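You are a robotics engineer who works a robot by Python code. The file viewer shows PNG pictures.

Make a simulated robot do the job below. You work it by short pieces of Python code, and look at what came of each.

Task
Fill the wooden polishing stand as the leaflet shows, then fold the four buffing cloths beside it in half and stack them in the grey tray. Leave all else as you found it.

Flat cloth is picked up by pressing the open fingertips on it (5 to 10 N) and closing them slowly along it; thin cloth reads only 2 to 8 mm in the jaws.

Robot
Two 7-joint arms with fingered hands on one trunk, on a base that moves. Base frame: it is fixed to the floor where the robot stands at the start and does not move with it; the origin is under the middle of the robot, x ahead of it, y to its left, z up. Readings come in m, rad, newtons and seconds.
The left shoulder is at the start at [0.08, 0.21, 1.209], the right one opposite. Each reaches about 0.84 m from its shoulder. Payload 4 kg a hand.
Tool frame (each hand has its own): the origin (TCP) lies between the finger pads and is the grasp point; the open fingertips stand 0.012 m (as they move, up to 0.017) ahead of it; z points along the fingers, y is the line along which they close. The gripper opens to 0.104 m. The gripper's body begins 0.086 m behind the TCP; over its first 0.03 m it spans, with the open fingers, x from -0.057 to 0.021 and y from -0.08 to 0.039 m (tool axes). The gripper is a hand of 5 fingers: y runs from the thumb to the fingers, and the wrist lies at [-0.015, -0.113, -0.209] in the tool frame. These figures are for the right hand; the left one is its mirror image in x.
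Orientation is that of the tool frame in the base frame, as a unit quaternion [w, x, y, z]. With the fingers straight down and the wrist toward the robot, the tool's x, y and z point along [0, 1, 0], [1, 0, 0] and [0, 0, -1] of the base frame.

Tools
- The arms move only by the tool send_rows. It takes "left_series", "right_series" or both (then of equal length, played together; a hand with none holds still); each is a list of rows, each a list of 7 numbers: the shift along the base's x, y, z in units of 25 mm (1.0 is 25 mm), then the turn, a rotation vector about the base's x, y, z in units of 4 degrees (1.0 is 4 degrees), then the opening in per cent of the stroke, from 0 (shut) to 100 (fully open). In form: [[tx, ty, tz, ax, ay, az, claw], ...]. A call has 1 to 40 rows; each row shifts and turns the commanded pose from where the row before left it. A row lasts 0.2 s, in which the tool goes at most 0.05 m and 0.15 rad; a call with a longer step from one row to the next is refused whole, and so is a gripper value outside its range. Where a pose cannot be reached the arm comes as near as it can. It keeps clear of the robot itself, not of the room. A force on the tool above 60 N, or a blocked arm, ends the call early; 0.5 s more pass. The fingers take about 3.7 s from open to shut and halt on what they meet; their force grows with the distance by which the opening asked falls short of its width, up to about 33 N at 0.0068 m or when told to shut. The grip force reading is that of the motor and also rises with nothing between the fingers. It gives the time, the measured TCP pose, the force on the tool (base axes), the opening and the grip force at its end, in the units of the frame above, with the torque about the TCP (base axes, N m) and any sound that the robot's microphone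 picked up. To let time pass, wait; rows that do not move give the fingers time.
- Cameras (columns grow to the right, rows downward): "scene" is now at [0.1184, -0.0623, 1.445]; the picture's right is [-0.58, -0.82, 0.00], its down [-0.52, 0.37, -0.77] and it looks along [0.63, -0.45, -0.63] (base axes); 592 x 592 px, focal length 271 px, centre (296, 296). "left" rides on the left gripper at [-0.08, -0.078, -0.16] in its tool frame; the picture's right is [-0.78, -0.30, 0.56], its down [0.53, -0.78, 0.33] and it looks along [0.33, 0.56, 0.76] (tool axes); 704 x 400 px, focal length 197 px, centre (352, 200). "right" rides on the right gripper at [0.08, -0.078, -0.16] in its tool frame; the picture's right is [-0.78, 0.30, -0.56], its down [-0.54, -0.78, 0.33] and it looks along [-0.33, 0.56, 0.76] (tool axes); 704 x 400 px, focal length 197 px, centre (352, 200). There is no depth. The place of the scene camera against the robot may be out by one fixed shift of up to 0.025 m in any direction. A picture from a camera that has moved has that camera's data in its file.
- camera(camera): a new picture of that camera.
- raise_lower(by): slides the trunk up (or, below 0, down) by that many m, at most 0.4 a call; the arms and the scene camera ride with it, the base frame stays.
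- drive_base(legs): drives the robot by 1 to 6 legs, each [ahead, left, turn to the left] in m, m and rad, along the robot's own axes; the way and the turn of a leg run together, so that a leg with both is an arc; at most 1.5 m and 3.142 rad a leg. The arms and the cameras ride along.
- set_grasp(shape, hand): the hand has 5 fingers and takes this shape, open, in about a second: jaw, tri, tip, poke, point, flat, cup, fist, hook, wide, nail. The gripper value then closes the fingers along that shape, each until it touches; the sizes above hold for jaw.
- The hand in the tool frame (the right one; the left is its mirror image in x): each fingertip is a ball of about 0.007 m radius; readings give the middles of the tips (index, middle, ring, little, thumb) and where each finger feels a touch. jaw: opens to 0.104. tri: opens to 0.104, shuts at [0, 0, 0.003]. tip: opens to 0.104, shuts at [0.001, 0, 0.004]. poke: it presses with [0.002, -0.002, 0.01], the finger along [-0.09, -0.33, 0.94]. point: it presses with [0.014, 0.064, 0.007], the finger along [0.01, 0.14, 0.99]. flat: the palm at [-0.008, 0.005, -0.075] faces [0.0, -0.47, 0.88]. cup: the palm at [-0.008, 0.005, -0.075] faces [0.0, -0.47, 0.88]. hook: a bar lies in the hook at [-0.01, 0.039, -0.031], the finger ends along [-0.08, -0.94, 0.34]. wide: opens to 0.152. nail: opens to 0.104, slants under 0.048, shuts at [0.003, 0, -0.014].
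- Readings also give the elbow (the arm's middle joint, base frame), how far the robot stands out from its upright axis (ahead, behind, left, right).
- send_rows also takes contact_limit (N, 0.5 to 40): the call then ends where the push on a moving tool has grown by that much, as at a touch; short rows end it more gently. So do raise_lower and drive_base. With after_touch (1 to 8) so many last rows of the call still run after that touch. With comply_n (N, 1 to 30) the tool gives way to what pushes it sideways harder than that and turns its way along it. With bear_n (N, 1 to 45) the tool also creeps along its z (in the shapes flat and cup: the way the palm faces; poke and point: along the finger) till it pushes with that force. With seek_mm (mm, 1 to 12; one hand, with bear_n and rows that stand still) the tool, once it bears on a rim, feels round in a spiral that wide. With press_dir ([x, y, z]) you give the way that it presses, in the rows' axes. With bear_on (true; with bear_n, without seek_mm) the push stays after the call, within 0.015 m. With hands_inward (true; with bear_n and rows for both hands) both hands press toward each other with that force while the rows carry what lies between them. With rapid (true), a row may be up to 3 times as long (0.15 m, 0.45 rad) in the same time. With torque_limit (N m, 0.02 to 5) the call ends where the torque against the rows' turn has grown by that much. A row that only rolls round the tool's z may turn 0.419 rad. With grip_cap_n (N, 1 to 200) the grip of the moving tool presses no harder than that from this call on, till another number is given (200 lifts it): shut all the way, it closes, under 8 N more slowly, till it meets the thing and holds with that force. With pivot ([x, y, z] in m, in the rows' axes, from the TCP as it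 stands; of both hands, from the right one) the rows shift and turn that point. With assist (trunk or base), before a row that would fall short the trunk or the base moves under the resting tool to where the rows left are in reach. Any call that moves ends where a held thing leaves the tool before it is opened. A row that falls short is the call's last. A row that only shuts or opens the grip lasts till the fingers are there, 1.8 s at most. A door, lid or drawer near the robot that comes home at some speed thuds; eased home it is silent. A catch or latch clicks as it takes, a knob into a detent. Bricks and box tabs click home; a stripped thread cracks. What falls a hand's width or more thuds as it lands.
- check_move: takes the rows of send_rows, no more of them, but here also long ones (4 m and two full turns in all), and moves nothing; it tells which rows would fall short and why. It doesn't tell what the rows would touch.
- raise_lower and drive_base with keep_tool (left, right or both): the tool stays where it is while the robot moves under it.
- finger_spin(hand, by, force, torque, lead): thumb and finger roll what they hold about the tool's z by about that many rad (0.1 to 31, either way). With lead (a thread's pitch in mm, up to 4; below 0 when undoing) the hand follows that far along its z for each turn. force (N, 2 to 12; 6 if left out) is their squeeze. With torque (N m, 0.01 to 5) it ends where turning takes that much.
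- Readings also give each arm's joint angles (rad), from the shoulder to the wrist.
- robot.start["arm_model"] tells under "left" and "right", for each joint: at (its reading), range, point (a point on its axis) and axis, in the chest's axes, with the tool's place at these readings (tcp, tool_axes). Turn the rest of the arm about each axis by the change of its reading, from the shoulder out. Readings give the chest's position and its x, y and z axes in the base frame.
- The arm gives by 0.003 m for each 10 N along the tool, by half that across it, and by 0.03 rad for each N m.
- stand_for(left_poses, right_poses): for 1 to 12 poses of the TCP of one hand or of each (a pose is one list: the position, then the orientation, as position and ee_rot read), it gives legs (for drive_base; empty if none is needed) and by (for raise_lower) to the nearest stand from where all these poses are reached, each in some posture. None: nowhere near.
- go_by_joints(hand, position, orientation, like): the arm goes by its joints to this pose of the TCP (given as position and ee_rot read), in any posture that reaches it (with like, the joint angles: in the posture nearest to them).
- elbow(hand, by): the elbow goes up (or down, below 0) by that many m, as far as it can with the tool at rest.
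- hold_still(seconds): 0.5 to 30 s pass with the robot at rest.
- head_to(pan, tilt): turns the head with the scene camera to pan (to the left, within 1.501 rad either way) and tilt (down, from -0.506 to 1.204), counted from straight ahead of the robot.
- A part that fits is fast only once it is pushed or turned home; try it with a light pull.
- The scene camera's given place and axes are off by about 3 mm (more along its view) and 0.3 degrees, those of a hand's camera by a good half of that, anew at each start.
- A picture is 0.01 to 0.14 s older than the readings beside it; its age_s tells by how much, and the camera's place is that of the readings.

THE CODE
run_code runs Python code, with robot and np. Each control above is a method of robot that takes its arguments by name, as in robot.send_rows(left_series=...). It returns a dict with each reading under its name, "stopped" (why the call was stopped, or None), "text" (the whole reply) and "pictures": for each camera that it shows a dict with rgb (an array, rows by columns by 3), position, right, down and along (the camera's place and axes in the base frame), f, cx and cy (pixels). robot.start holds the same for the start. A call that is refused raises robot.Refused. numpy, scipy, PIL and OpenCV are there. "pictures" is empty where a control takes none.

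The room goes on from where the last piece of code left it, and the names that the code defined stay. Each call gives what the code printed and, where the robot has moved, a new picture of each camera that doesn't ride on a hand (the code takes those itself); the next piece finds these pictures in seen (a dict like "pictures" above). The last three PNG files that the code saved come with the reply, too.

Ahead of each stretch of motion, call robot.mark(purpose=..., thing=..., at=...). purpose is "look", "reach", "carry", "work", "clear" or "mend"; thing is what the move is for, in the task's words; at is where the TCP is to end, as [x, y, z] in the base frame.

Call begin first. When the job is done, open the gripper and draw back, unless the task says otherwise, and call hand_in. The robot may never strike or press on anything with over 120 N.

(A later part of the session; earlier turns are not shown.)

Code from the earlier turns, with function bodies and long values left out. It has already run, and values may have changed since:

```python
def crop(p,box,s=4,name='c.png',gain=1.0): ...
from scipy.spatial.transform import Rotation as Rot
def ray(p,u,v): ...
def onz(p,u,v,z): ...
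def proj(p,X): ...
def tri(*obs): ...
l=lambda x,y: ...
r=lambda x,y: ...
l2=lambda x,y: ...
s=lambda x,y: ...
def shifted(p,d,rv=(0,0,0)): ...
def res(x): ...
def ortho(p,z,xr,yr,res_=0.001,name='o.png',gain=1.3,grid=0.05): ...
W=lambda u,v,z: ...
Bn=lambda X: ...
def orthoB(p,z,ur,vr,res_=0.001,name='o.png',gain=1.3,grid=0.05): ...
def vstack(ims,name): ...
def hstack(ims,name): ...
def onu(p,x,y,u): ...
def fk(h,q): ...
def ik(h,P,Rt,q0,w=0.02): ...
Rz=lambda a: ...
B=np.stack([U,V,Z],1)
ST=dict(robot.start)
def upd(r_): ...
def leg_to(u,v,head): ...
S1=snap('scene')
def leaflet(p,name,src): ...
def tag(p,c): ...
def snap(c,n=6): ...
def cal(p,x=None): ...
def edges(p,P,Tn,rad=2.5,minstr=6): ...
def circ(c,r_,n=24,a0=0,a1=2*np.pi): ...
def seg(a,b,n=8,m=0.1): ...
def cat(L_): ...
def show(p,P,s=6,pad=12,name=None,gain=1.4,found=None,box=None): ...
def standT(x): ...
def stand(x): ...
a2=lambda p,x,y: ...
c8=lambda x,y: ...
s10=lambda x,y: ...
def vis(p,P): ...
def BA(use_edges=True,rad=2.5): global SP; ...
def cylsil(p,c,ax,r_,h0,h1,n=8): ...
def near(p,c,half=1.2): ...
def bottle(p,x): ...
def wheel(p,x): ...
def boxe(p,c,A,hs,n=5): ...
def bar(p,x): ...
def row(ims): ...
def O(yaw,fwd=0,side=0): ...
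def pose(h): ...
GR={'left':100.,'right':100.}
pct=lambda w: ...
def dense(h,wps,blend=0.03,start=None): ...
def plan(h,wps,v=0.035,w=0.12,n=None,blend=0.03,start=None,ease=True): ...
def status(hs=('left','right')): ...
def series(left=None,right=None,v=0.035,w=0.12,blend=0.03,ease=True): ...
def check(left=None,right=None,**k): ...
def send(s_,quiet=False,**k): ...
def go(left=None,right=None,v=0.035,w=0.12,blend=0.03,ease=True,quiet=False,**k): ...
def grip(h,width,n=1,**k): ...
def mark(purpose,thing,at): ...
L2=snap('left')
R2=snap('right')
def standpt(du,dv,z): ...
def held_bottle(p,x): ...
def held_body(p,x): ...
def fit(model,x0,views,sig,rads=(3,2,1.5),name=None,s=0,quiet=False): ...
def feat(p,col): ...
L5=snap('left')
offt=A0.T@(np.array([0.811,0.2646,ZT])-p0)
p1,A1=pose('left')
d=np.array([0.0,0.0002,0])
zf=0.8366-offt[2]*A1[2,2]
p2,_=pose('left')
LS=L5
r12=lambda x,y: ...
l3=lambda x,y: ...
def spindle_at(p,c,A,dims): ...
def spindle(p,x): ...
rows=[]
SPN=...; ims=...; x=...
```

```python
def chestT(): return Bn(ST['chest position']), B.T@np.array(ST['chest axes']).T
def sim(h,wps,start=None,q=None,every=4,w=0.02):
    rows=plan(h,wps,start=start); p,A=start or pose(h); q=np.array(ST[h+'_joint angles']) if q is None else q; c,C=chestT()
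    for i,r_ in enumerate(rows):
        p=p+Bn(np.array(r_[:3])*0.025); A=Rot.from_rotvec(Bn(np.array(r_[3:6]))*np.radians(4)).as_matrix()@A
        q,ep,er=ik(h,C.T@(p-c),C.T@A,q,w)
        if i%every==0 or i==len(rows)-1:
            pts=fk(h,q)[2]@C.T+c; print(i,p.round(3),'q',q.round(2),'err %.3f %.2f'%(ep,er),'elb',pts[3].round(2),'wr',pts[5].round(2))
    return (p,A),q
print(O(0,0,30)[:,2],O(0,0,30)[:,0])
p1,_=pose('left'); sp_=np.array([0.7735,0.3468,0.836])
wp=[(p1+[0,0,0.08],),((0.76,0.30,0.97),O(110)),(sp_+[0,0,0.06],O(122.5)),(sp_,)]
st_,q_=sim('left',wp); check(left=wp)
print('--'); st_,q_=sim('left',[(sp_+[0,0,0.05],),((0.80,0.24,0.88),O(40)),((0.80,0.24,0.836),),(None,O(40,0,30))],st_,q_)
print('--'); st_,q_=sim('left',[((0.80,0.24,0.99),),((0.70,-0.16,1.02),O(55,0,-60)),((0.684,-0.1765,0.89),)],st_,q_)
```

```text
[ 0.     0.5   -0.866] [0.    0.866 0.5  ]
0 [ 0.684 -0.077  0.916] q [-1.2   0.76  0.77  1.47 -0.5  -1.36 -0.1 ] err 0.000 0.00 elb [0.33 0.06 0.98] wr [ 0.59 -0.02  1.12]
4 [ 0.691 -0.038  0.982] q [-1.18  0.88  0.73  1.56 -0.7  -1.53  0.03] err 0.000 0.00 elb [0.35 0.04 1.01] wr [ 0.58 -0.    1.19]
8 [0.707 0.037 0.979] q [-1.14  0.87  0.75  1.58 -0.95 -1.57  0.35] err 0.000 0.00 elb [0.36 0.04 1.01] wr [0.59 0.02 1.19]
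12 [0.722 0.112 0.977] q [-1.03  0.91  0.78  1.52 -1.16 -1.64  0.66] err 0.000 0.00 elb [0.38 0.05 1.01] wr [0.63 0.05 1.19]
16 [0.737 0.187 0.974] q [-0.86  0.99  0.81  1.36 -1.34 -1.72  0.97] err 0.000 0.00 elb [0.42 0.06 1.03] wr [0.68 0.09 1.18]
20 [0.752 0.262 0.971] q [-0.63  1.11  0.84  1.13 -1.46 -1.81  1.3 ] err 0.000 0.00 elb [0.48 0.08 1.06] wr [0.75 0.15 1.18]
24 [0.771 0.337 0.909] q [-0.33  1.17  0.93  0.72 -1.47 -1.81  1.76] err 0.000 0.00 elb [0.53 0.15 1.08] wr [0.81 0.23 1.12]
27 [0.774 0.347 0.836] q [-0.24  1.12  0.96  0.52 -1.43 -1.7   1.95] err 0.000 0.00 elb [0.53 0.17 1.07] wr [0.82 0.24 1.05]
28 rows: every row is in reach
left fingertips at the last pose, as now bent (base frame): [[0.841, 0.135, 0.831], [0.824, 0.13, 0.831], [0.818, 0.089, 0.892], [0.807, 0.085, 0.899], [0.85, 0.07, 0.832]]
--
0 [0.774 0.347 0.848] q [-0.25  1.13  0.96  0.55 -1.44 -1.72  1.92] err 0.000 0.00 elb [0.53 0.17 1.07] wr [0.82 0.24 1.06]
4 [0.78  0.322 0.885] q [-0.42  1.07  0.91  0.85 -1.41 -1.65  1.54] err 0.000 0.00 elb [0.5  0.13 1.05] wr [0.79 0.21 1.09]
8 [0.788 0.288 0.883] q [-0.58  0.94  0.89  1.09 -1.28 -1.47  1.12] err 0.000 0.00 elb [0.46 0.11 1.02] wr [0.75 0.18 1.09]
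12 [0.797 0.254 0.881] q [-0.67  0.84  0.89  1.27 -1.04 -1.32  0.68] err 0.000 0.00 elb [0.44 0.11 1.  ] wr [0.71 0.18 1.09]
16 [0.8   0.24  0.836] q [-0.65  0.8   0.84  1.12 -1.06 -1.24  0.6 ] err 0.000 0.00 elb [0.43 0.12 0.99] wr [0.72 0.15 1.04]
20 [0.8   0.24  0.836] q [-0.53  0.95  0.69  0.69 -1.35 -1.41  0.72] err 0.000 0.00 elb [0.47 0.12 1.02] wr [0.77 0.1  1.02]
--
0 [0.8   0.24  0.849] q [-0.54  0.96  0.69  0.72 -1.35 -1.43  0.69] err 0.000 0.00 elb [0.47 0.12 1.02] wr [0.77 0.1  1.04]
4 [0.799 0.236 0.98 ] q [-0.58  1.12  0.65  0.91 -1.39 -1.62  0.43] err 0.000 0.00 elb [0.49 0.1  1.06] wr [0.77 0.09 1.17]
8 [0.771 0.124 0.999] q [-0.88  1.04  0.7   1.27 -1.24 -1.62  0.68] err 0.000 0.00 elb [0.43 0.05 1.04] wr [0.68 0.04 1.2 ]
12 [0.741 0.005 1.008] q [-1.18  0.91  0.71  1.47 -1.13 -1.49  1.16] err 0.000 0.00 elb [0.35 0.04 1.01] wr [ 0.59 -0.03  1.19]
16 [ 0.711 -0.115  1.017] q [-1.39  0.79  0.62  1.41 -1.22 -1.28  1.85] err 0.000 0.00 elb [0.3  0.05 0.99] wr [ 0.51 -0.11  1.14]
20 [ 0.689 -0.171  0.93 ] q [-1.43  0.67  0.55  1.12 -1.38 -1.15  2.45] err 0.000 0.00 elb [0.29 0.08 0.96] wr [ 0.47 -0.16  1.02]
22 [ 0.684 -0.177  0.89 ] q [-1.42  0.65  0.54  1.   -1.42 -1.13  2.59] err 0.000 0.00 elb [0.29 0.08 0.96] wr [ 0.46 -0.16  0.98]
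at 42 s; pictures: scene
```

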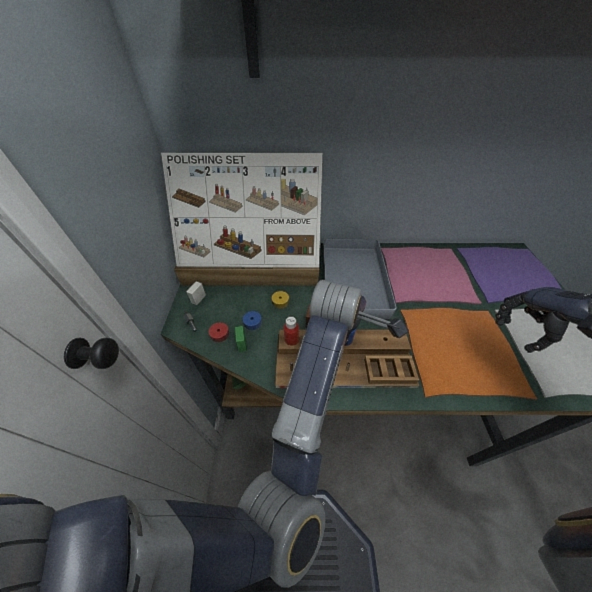

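```python
mark('clear','blue bottle',p1+[0,0,0.075])
go(left=[(p1+[0,0,0.075],)],quiet=True)
sp_=np.array([0.7700,0.3445,0.836])+0.004*np.array([np.cos(0.567),np.sin(0.567),0])
mark('reach','spindle',sp_+[0,0,0.035])
upd(robot.set_grasp(shape='tip',hand='left')); GR['left']=100.; print(ST['left_fingertips'])
go(left=[((0.75,0.27,0.975),O(108),0.04),(sp_+[0,0,0.07],O(122.5)),(sp_+[0,0,0.035],)],w=0.135,blend=0.04)
print(ST['left_fingertips'])
L6=snap('left'); S6=snap('scene')
x,ims=fit(spindle,SPN,[L6,R2,LS],[0.003,0.003,0.002,0.1,0.05,0.2,0.0005,0.001,0.002,0.0003,0.001],rads=(2,1.5,1.2)); hstack(ims,'a.png')
crop(L6,(0,0,704,400),2,'l.png',1.4)
```

```text
[[0.0005, 0.0578, 0.0025], [0.009, -0.0038, -0.043], [0.0248, -0.0067, -0.0559], [0.0369, -0.008, -0.0607], [0.0001, -0.0593, 0.0019]]
t 50.0 stopped: None ["left joints allow a turn about the tool's z of: [4.014, -0.349]"]
  left [0.7733 0.3469 0.8698] yaw 122.7 z [ 0.005  0.003 -1.   ] F [-0.6 -0.9  0.5] w 0.041 gf 0.1 elb [0.53 0.16 1.08] q [-0.28  1.15  0.97  0.64 -1.47 -1.74  1.87]
[[-0.0001, 0.0267, 0.0038], [0.009, -0.0036, -0.0472], [0.0248, -0.0067, -0.0559], [0.0369, -0.008, -0.0607], [0.0005, -0.0282, 0.0027]]
[ 0.7703  0.3439  0.8288  0.5868 -0.008   0.5134  0.0114  0.0247  0.0327  0.0036  0.021 ] med 0.21
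at 50 s; pictures: scene, a.png, l.png
```

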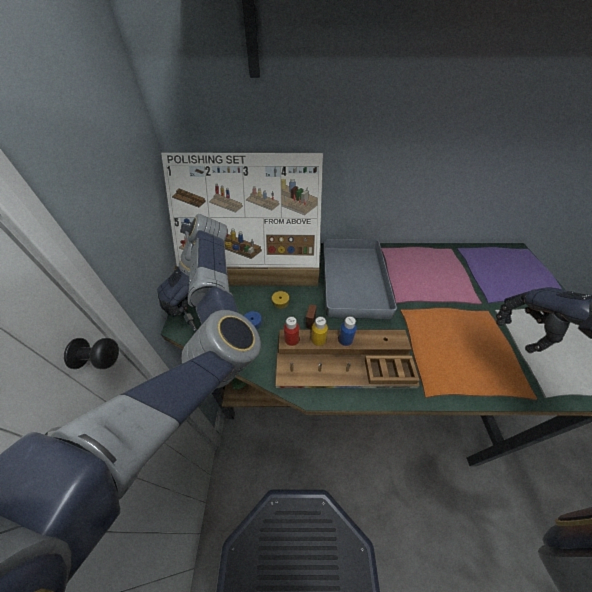

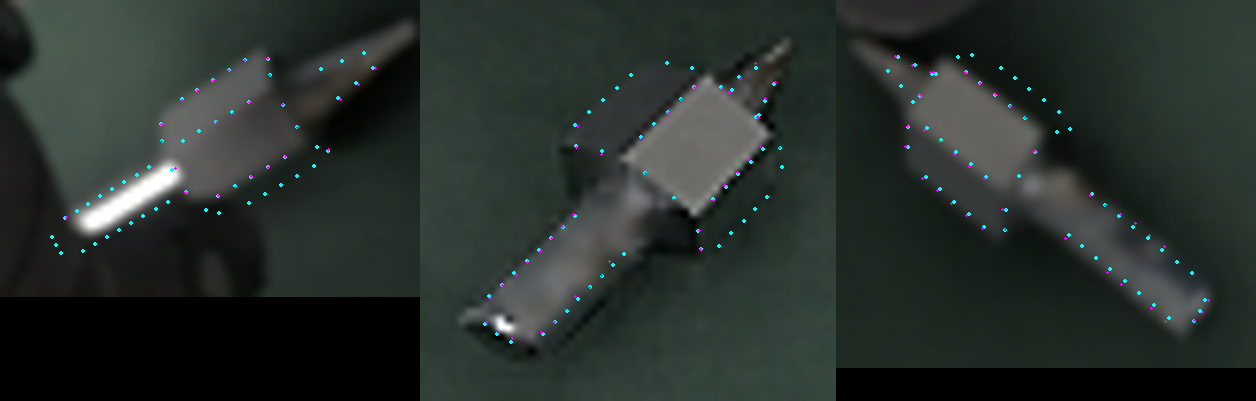

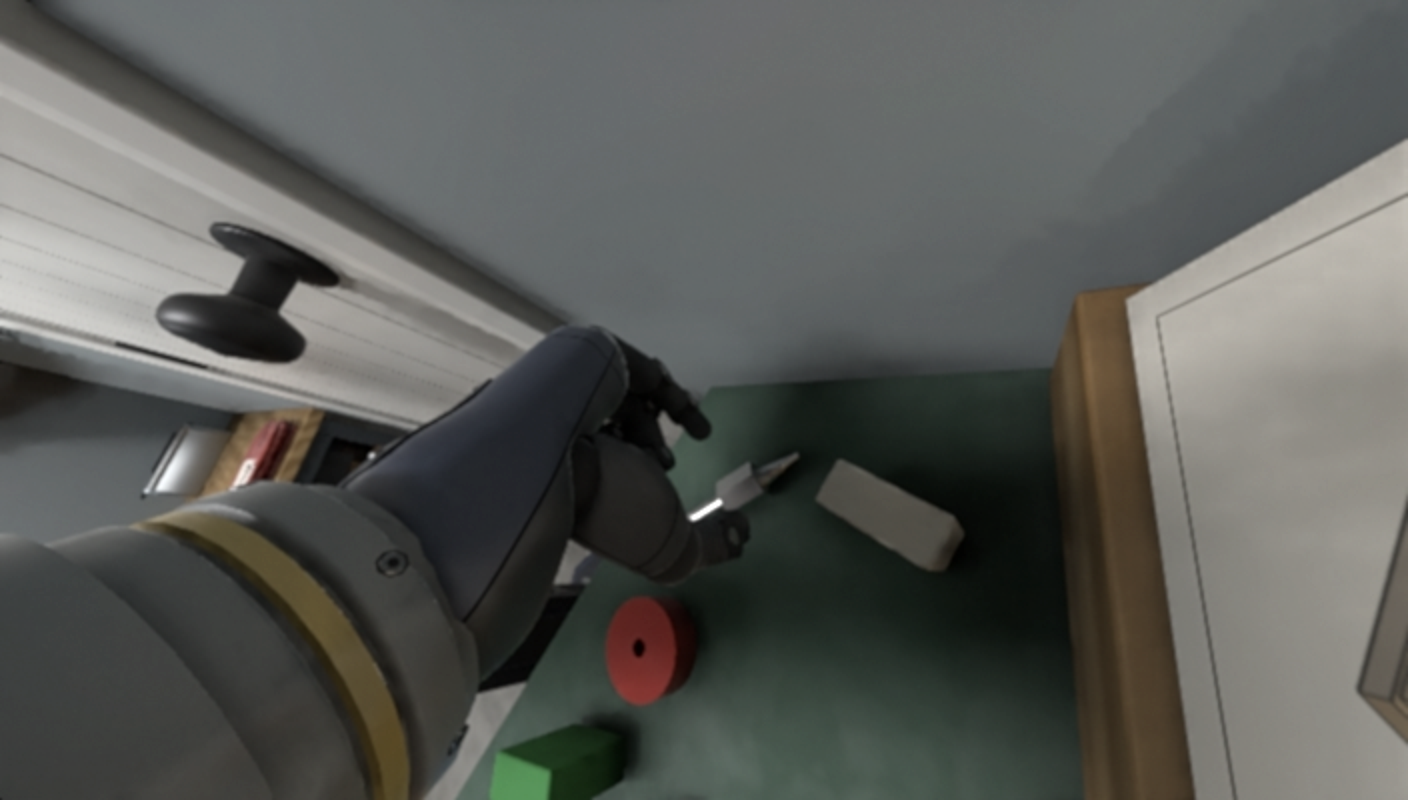

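```python
av=np.array([np.cos(0.578),np.sin(0.578),0]); sp_=np.array([0.7697,0.3436,0.834])+0.005*av
mark('reach','spindle',sp_); go(left=[(sp_,O(123),0.032)],v=0.015)
grip('left',0.0,n=2,grip_cap_n=3)
print(ST['left_fingertips'])
L6=snap('left'); crop(L6,(300,170,440,290),7,'l.png',1.8)
```

```text
t 51.2 stopped: None ["left joints allow a turn about the tool's z of: [3.84, -0.175]"]
  left [0.7737 0.3467 0.8344] yaw 122.8 z [-0.004  0.003 -1.   ] F [ 0.9 -1.5  0.3] w 0.0299 gf 0.1 elb [0.53 0.17 1.07] q [-0.24  1.12  0.97  0.52 -1.45 -1.7   1.95]
t 52.7 stopped: None ['left_mean force: [0.67, -1.26, 0.71]', 'left_touch: [[0.0, 0.0106, 0.0054], -, -, -, [0.0, -0.0113, 0.0061]]', 'right_mean force: [0.51, 1.22, -0.97]', "left joints allow a turn about the tool's z of: [3.84, -0.175]"]
  left [0.7741 0.3466 0.8353] yaw 122.7 z [-0.004  0.003 -1.   ] F [ 1.4 -0.7  1.9] w 0.0139 gf 2.5 elb [0.53 0.17 1.07] q [-0.24  1.12  0.97  0.52 -1.45 -1.7   1.95]
[[-0.0001, 0.0163, 0.0053], [0.0091, -0.0042, -0.0521], [0.0252, -0.0059, -0.0611], [0.0358, -0.0068, -0.0662], [-0.0002, -0.0175, 0.003]]
at 53 s; pictures: scene, l.png
```

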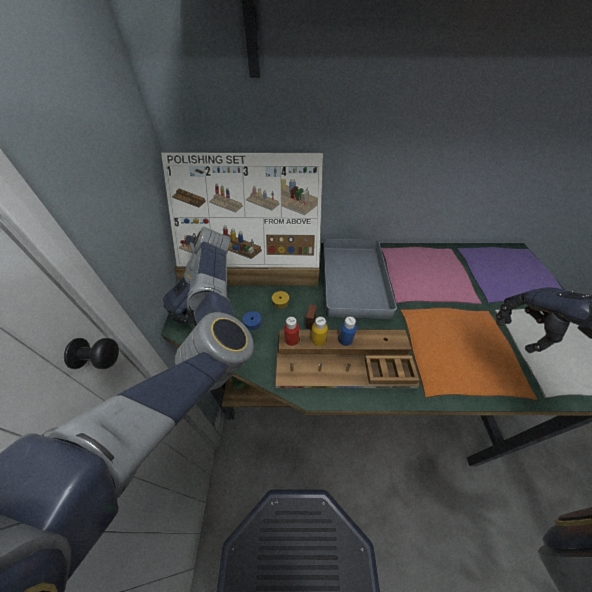

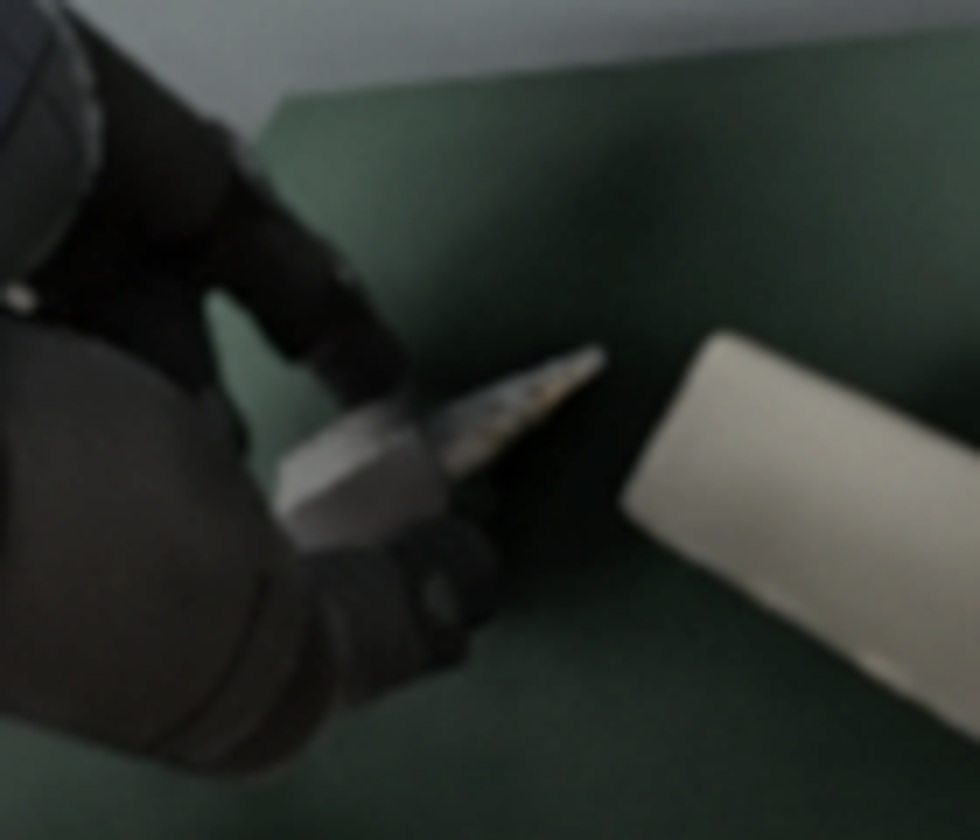

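```python
p0,A0=pose('left')
mark('carry','spindle',p0+[0,0,0.03]); go(left=[(p0+[0,0,0.03],)],v=0.008)
L7=snap('left'); crop(L7,(300,170,440,290),7,'l.png',1.8); S7=snap('scene'); crop(S7,(150,270,230,350),10,'a.png',1.8)
```

```text
t 54.0 stopped: stopped in row 5 (left hand): the held thing left the tool; the commanded pose is now the measured one ["left joints allow a turn about the tool's z of: [4.014, -0.349]", 'stopped in row 5 (left hand): the held thing left the tool; the commanded pose is now the measured one']
  left [0.774  0.3461 0.8617] yaw 122.7 z [-0.004  0.003 -1.   ] F [-0.9 -1.3 -0.8] w 0.0056 gf 0.0 elb [0.53 0.17 1.07] q [-0.27  1.14  0.96  0.6  -1.45 -1.74  1.89]
at 54 s; pictures: scene, l.png, a.png
```

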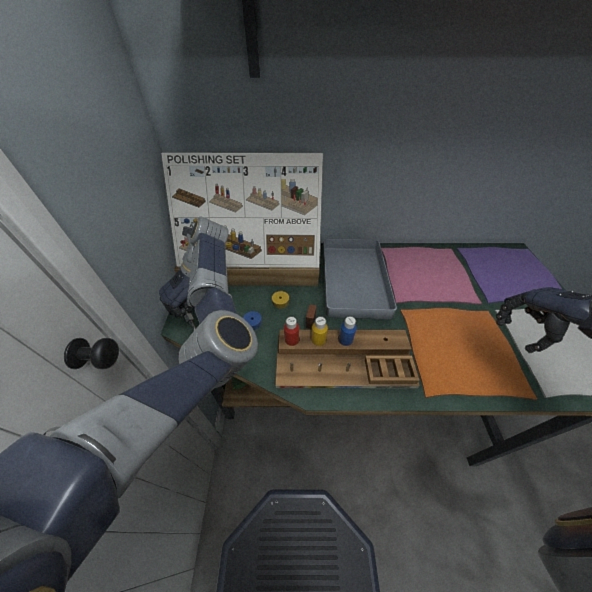

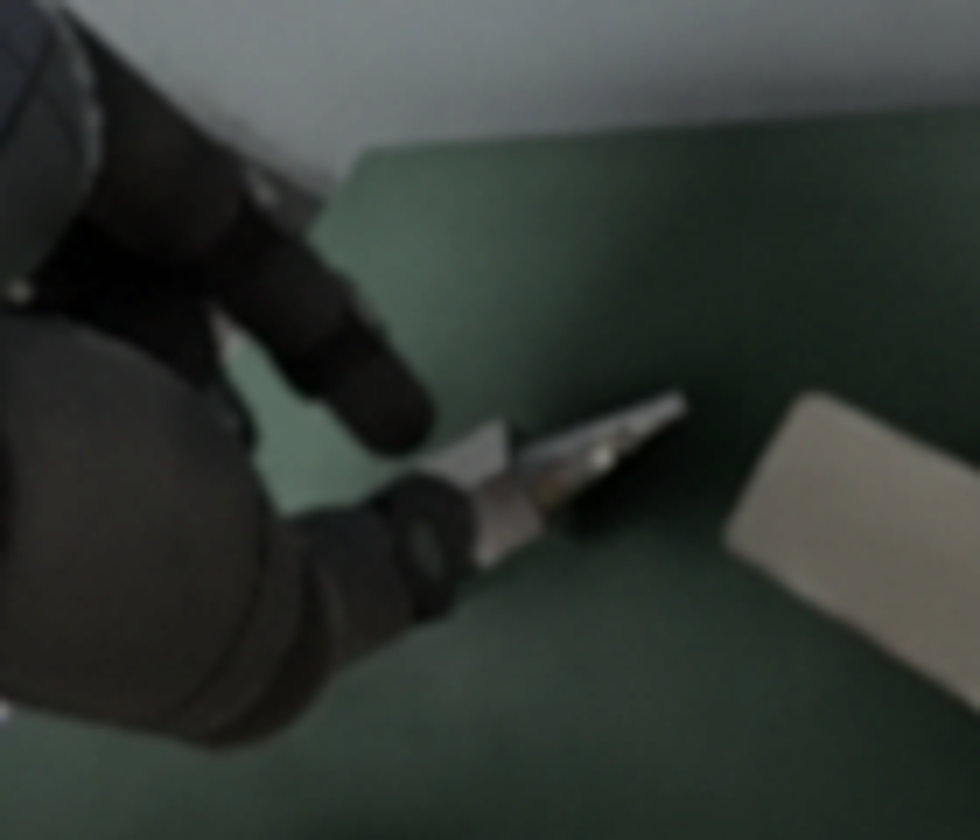

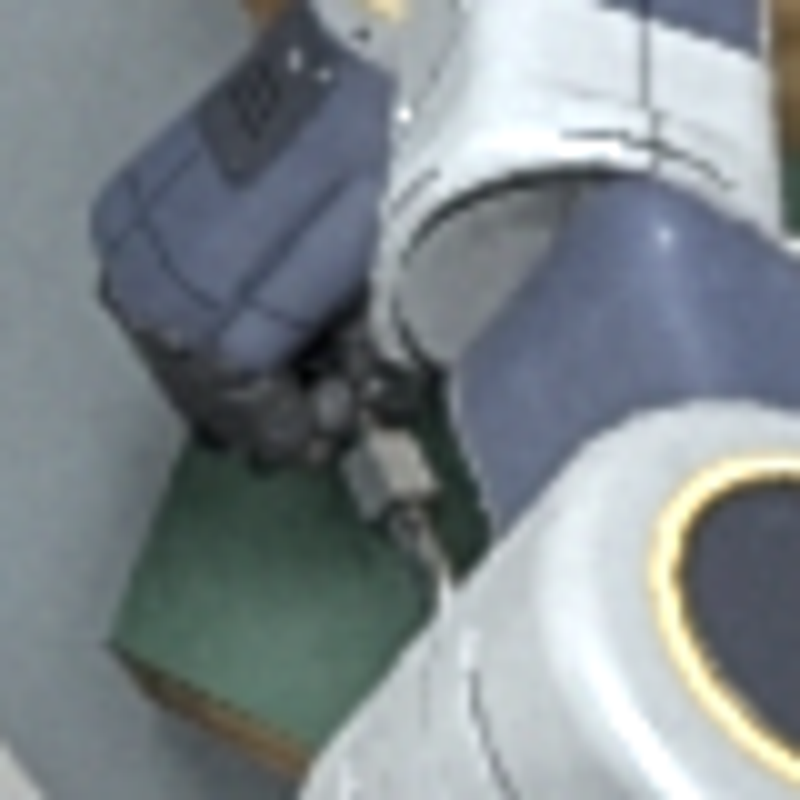

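```python
x,ims=fit(spindle,[0.7703,0.3439,0.8295,0.58,-0.02,0.52,0.0112,0.0247,0.033,0.004,0.021],[L7,S7],[0.003,0.003,0.0005,0.1,0.02,0.1,0.0002,0.0003,0.0005,0.0002,0.0005],rads=(2,1.5,1.2)); hstack(ims,'a.png')
```

```text
[ 0.7711  0.3428  0.8296  0.5534 -0.019   0.5355  0.0113  0.0246  0.033   0.004   0.021 ] med 0.0
at 54 s; pictures: a.png
```

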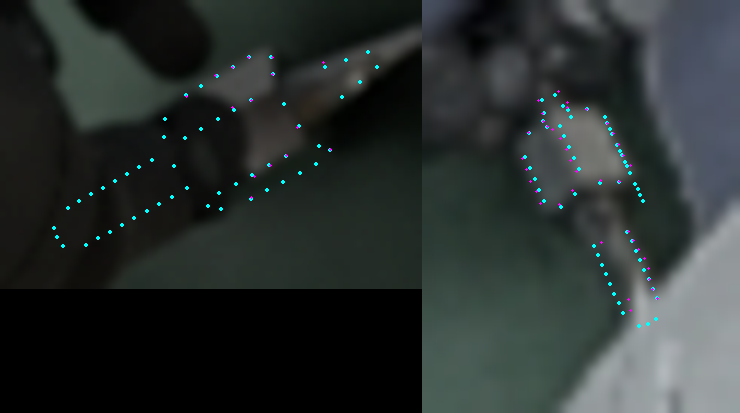

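```python
av=np.array([np.cos(0.565),np.sin(0.565),0]); sp_=np.array([0.7707,0.3432,0.8322])-0.002*av
mark('mend','spindle',sp_); p0,_=pose('left'); GR['left']=pct(0.03)
go(left=[(sp_+[0,0,0.018],O(122.4),0.03),(sp_,)],v=0.005,ease=False,blend=0.003)
grip('left',0.0,n=2,grip_cap_n=15)
print(ST['left_fingertips'])
L6=snap('left'); crop(L6,(300,170,440,290),7,'l.png',1.8)
```

```text
t 55.7 stopped: None ["left joints allow a turn about the tool's z of: [4.014, -0.349]"]
  left [0.7692 0.3424 0.8323] yaw 122.2 z [ 0.     0.004 -1.   ] F [-0.6 -0.5  1. ] w 0.0291 gf 0.0 elb [0.52 0.17 1.06] q [-0.27  1.09  0.96  0.58 -1.42 -1.7   1.93]
t 57.2 stopped: None ['left_mean force: [-0.78, -0.37, 1.05]', 'left_touch: [[0.0008, 0.0093, 0.0024], -, -, -, [-0.0001, -0.0099, 0.004]]', 'right_mean force: [0.52, 1.2, -0.98]', "left joints allow a turn about the tool's z of: [4.014, -0.349]"]
  left [0.7693 0.3423 0.8324] yaw 122.2 z [ 0.003  0.003 -1.   ] F [-0.6 -0.5  0.9] w 0.0177 gf 15.1 elb [0.52 0.17 1.06] q [-0.27  1.09  0.96  0.58 -1.42 -1.7   1.93]
[[-0.0016, 0.0134, 0.0034], [0.0071, -0.0036, -0.0551], [0.0239, -0.0071, -0.063], [0.0361, -0.0077, -0.0681], [0.0, -0.0153, 0.0023]]
at 57 s; pictures: scene, l.png
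```

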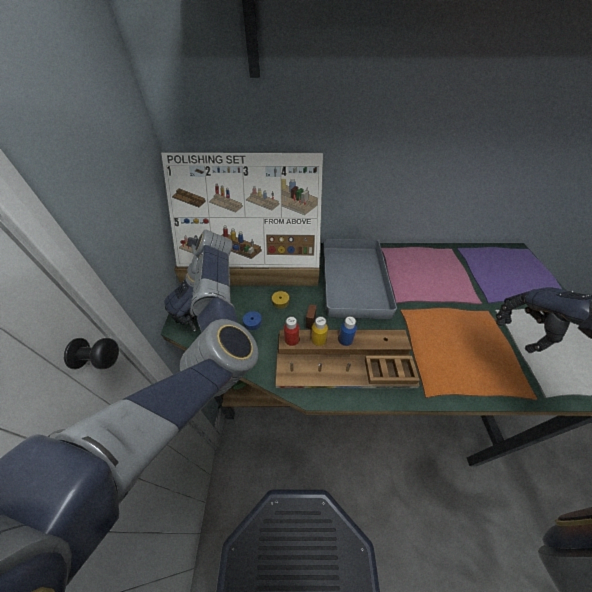

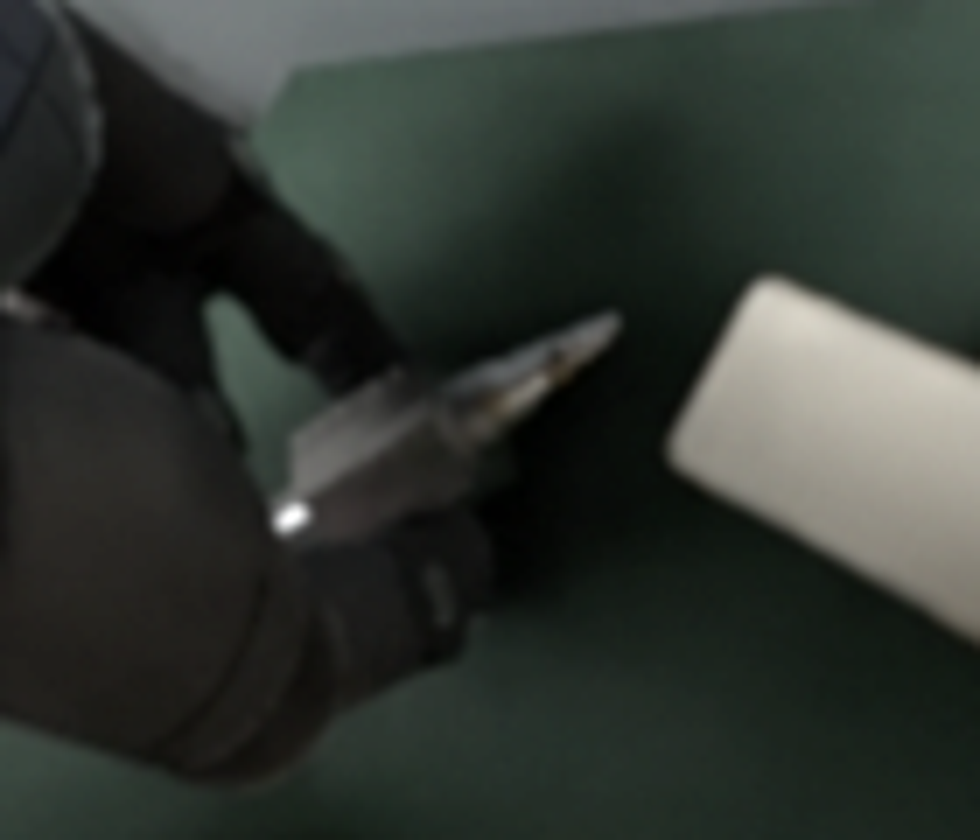

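```python
p0,A0=pose('left'); sd_=np.array([0.808,0.242,p0[2]])
mark('carry','spindle',sd_)
go(left=[(p0+[0,0,0.05],),(sd_+[0,0,0.05],O(40)),(sd_+[0,0,0.012],)],v=0.02,w=0.13,blend=0.02)
L7=snap('left'); crop(L7,(300,170,440,290),7,'l.png',1.8); S7=snap('scene'); crop(S7,(170,260,270,350),10,'a.png',1.8)
```

```text
t 61.0 stopped: None ['left_touch: [[-0.0003, 0.0103, 0.0017], -, -, -, [0.0, -0.0105, 0.004]]', "left joints allow a turn about the tool's z of: [2.443, -1.222]"]
  left [0.8072 0.2411 0.8436] yaw 40.1 z [-0.005 -0.003 -1.   ] F [-0.9 -0.6 -1.1] w 0.0173 gf 15.3 elb [0.42 0.11 0.99] q [-0.67  0.78  0.91  1.24 -0.92 -1.18  0.55]
at 61 s; pictures: scene, l.png, a.png
```

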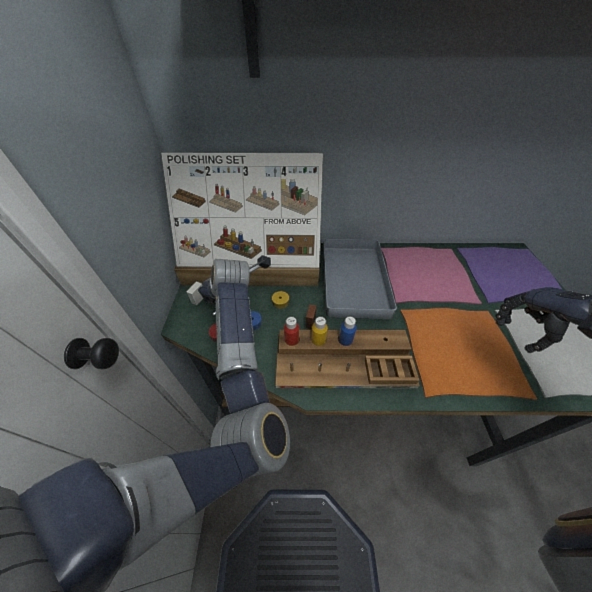

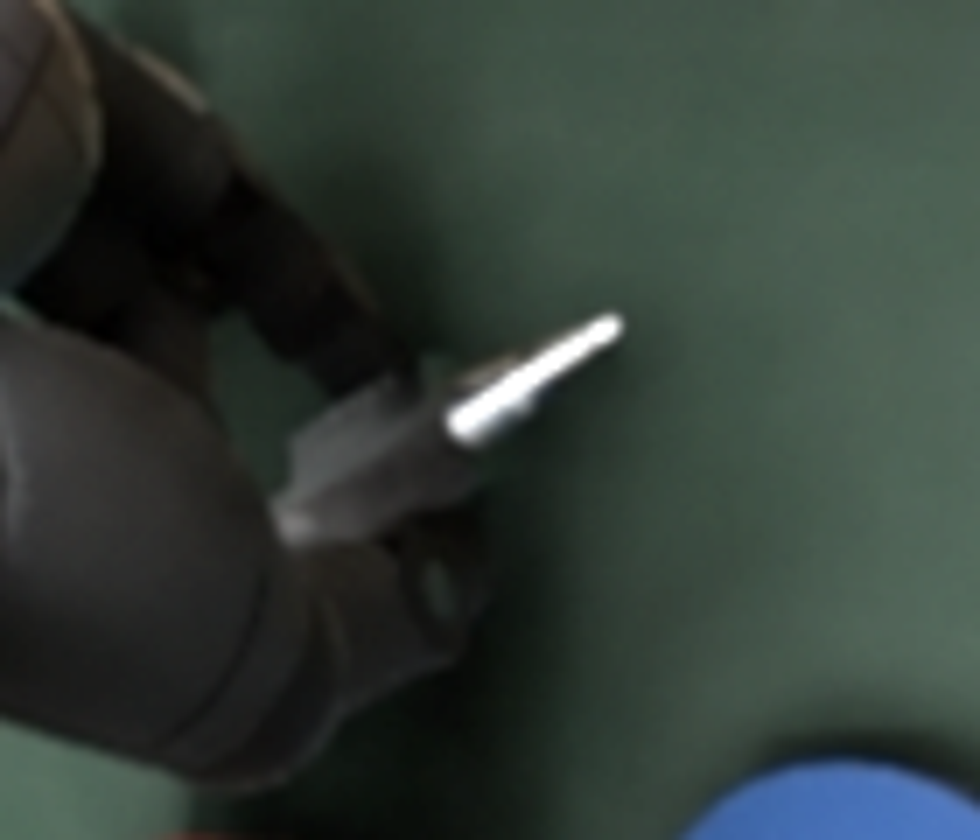

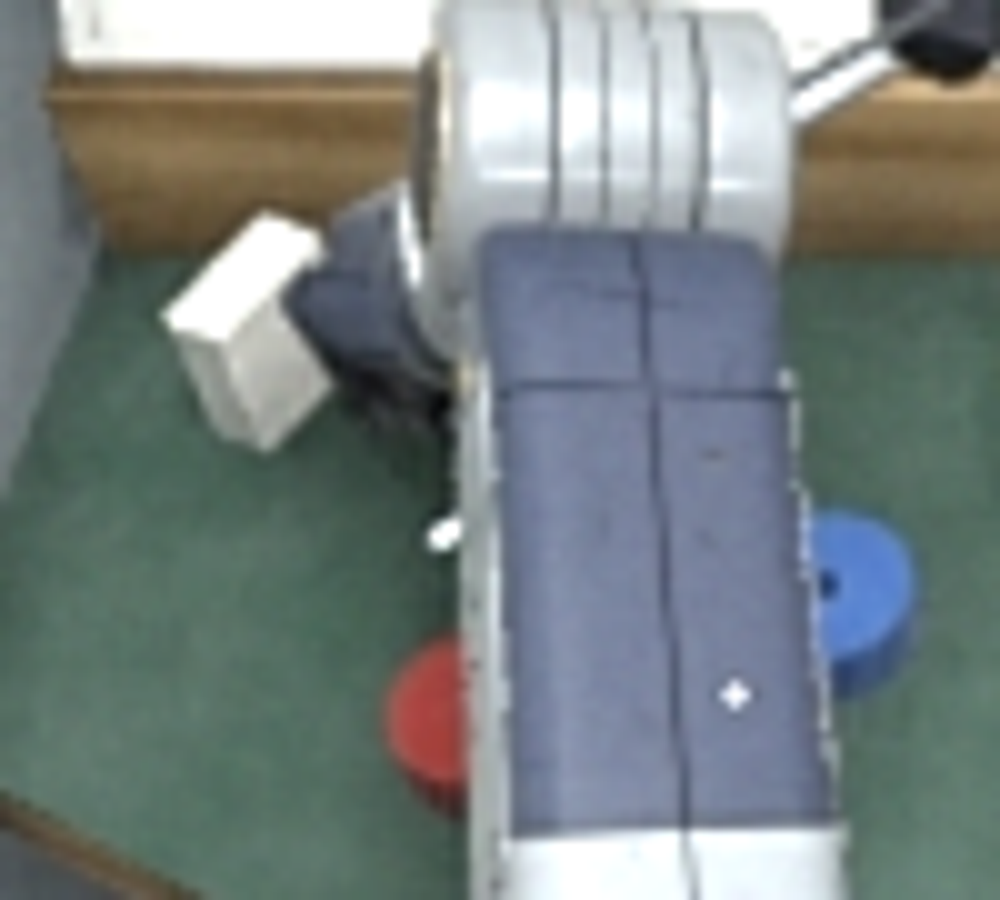

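```python
p0,A0=pose('left'); sd_=np.array([p0[0],p0[1],0.8322])
mark('carry','spindle',sd_); go(left=[(sd_,O(40))],v=0.005,ease=False,quiet=True)
av=np.array([np.cos(np.radians(-50)),np.sin(np.radians(-50)),0]); A1=O(40,0,33)
pin=sd_+[0,0,-0.003]+0.002*av; tg=pin-A1@[0,0,0.003]
mark('reach','spindle',tg); grip('left',0.031,quiet=True)
go(left=[(tg+[0,0,0.002],O(40,0,16)),(tg,A1)],w=0.13,blend=0.001)
L7=snap('left'); crop(L7,(280,150,460,310),6,'l.png',1.6); S7=snap('scene'); crop(S7,(170,260,270,350),10,'a.png',1.5)
x,ims=fit(spindle,[*pin[:2],0.8295,np.radians(-50),-0.02,0.52,0.0112,0.0247,0.033,0.004,0.021],[L7,S7],[0.003,0.003,0.0005,0.1,0.02,0.3,0.0002,0.0003,0.0005,0.0002,0.0005],rads=(2,1.5,1.2)); hstack(ims,'b.png'); print(pin)
```

```text
t 65.0 stopped: None ['left_touch: [-, -, -, -, [-0.0027, -0.0269, 0.0125]]', "left joints allow a turn about the tool's z of: [1.745, -0.175]"]
  left [0.81   0.2378 0.8315] yaw 40.0 z [-0.353  0.416 -0.838] F [ 0.4 -1.9  2.9] w 0.0318 gf 0.0 elb [0.49 0.13 1.04] q [-0.48  1.01  0.66  0.52 -1.4  -1.43  0.78]
[ 0.8096  0.2399  0.8294 -0.94   -0.0286  0.4104  0.0114  0.0248  0.0333  0.0037  0.0209] med 0.26
[0.8085 0.2395 0.8292]
at 65 s; pictures: scene, l.png, a.png, b.png
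```

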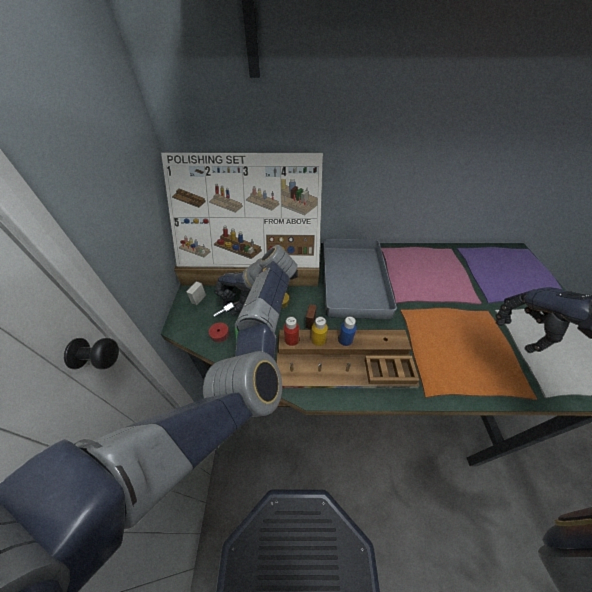

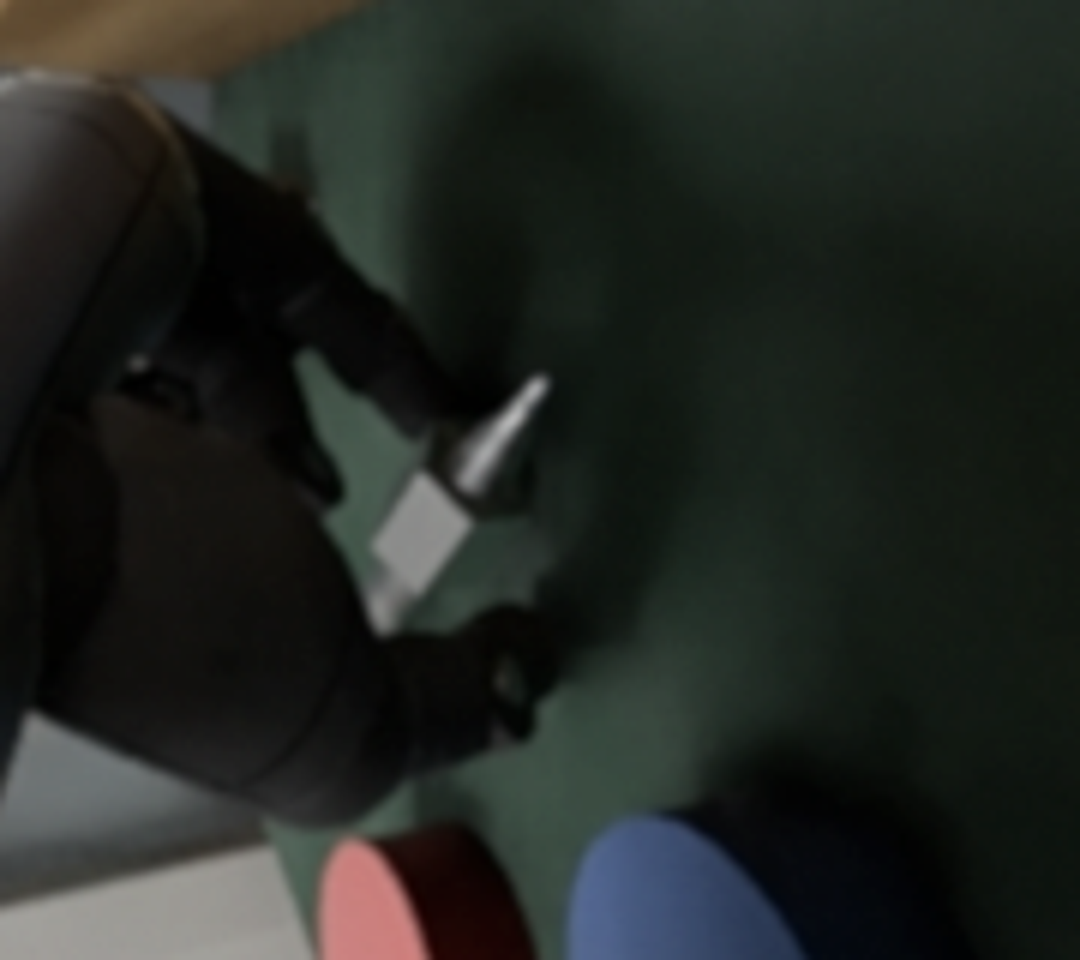

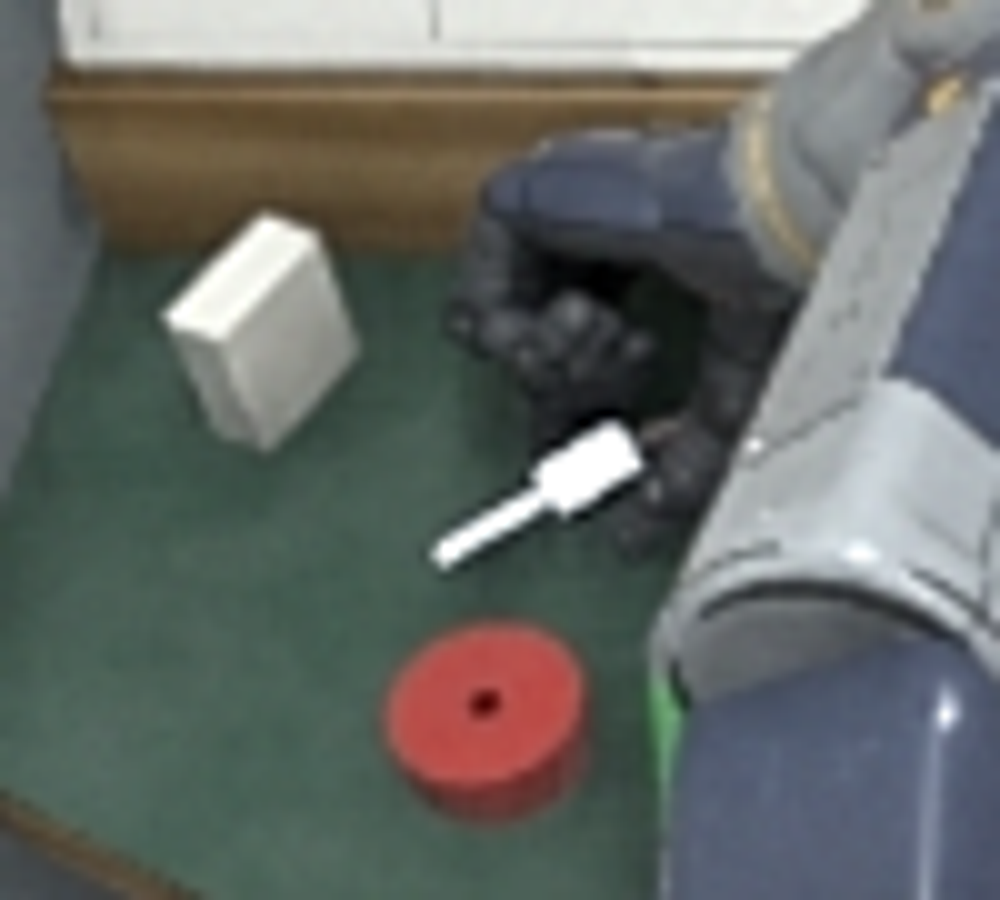

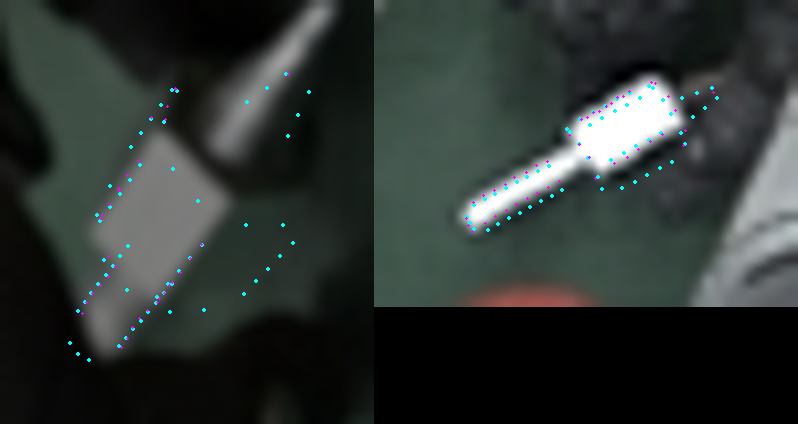

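```python
l6=lambda x,y:(cal(L7),280+x/6,150+y/6); s7=lambda x,y:(cal(S7),170+x/10,260+y/10)
X,e=tri(l6(423,535),s7(590,465)); X=Bn(X); yv=O(40)[:,1]; print(X,e,'along',(X-pin)@av,'across',(X-pin)@yv)
for z in (0.828,0.831):
    t_=Bn(onz(*l6(542,380),z)); e_=Bn(onz(*s7(438,558),z)); print(t_,e_,(t_-pin)@av,(t_-pin)@yv,(e_-pin)@av,(e_-pin)@yv)
```

```text
[0.8085 0.237  0.8377] [[-0.6, -0.5], [0.1, 0.2]] along 0.001865298827677923 across -0.0016451079231623105
[0.8343 0.2154 0.828 ] [0.7833 0.278  0.828 ] 0.03505297556890262 0.004257961170081916 -0.04569051372219493 0.005386278681517388
[0.8348 0.2107 0.831 ] [0.781  0.2768 0.831 ] 0.038975831154828604 0.0016176623191569667 -0.04627274371820856 0.0028949454326573283
at 65 s; pictures: none, as the robot has not moved
```

```python
d=B@(yv*0.002+[0,0,0.0007])/0.025
mark('reach','spindle',pose('left')[0])
send({'left_series':[[*d,0,0,0,pct(0.028)],[0,0,0,0,0,0,0],[0,0,0,0,0,0,0]]},grip_cap_n=18)
print(ST['left_fingertips'])
L8=snap('left'); crop(L8,(280,150,460,310),6,'l.png',1.6); S8=snap('scene'); crop(S8,(170,260,270,350),10,'a.png',1.5)
pG,AG=pose('left')
```

```text
t 66.3 stopped: None ['left_mean force: [0.27, -1.68, 1.52]', 'left_touch: [[-0.0013, 0.0101, 0.0012], -, -, -, [-0.0016, -0.0102, 0.0029]]', 'right_mean force: [1.18, 1.16, -1.26]', "left joints allow a turn about the tool's z of: [1.745, -0.175]"]
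  left [0.8114 0.2395 0.8323] yaw 40.1 z [-0.352  0.415 -0.839] F [ 0.6 -1.7  1.3] w 0.0199 gf 18.7 elb [0.49 0.13 1.04] q [-0.48  1.02  0.66  0.52 -1.4  -1.42  0.78]
[[-0.0027, 0.0138, 0.0038], [0.0089, -0.004, -0.0565], [0.0245, -0.006, -0.0635], [0.0356, -0.007, -0.0684], [-0.0008, -0.0147, 0.0024]]
at 66 s; pictures: scene, l.png, a.png
```

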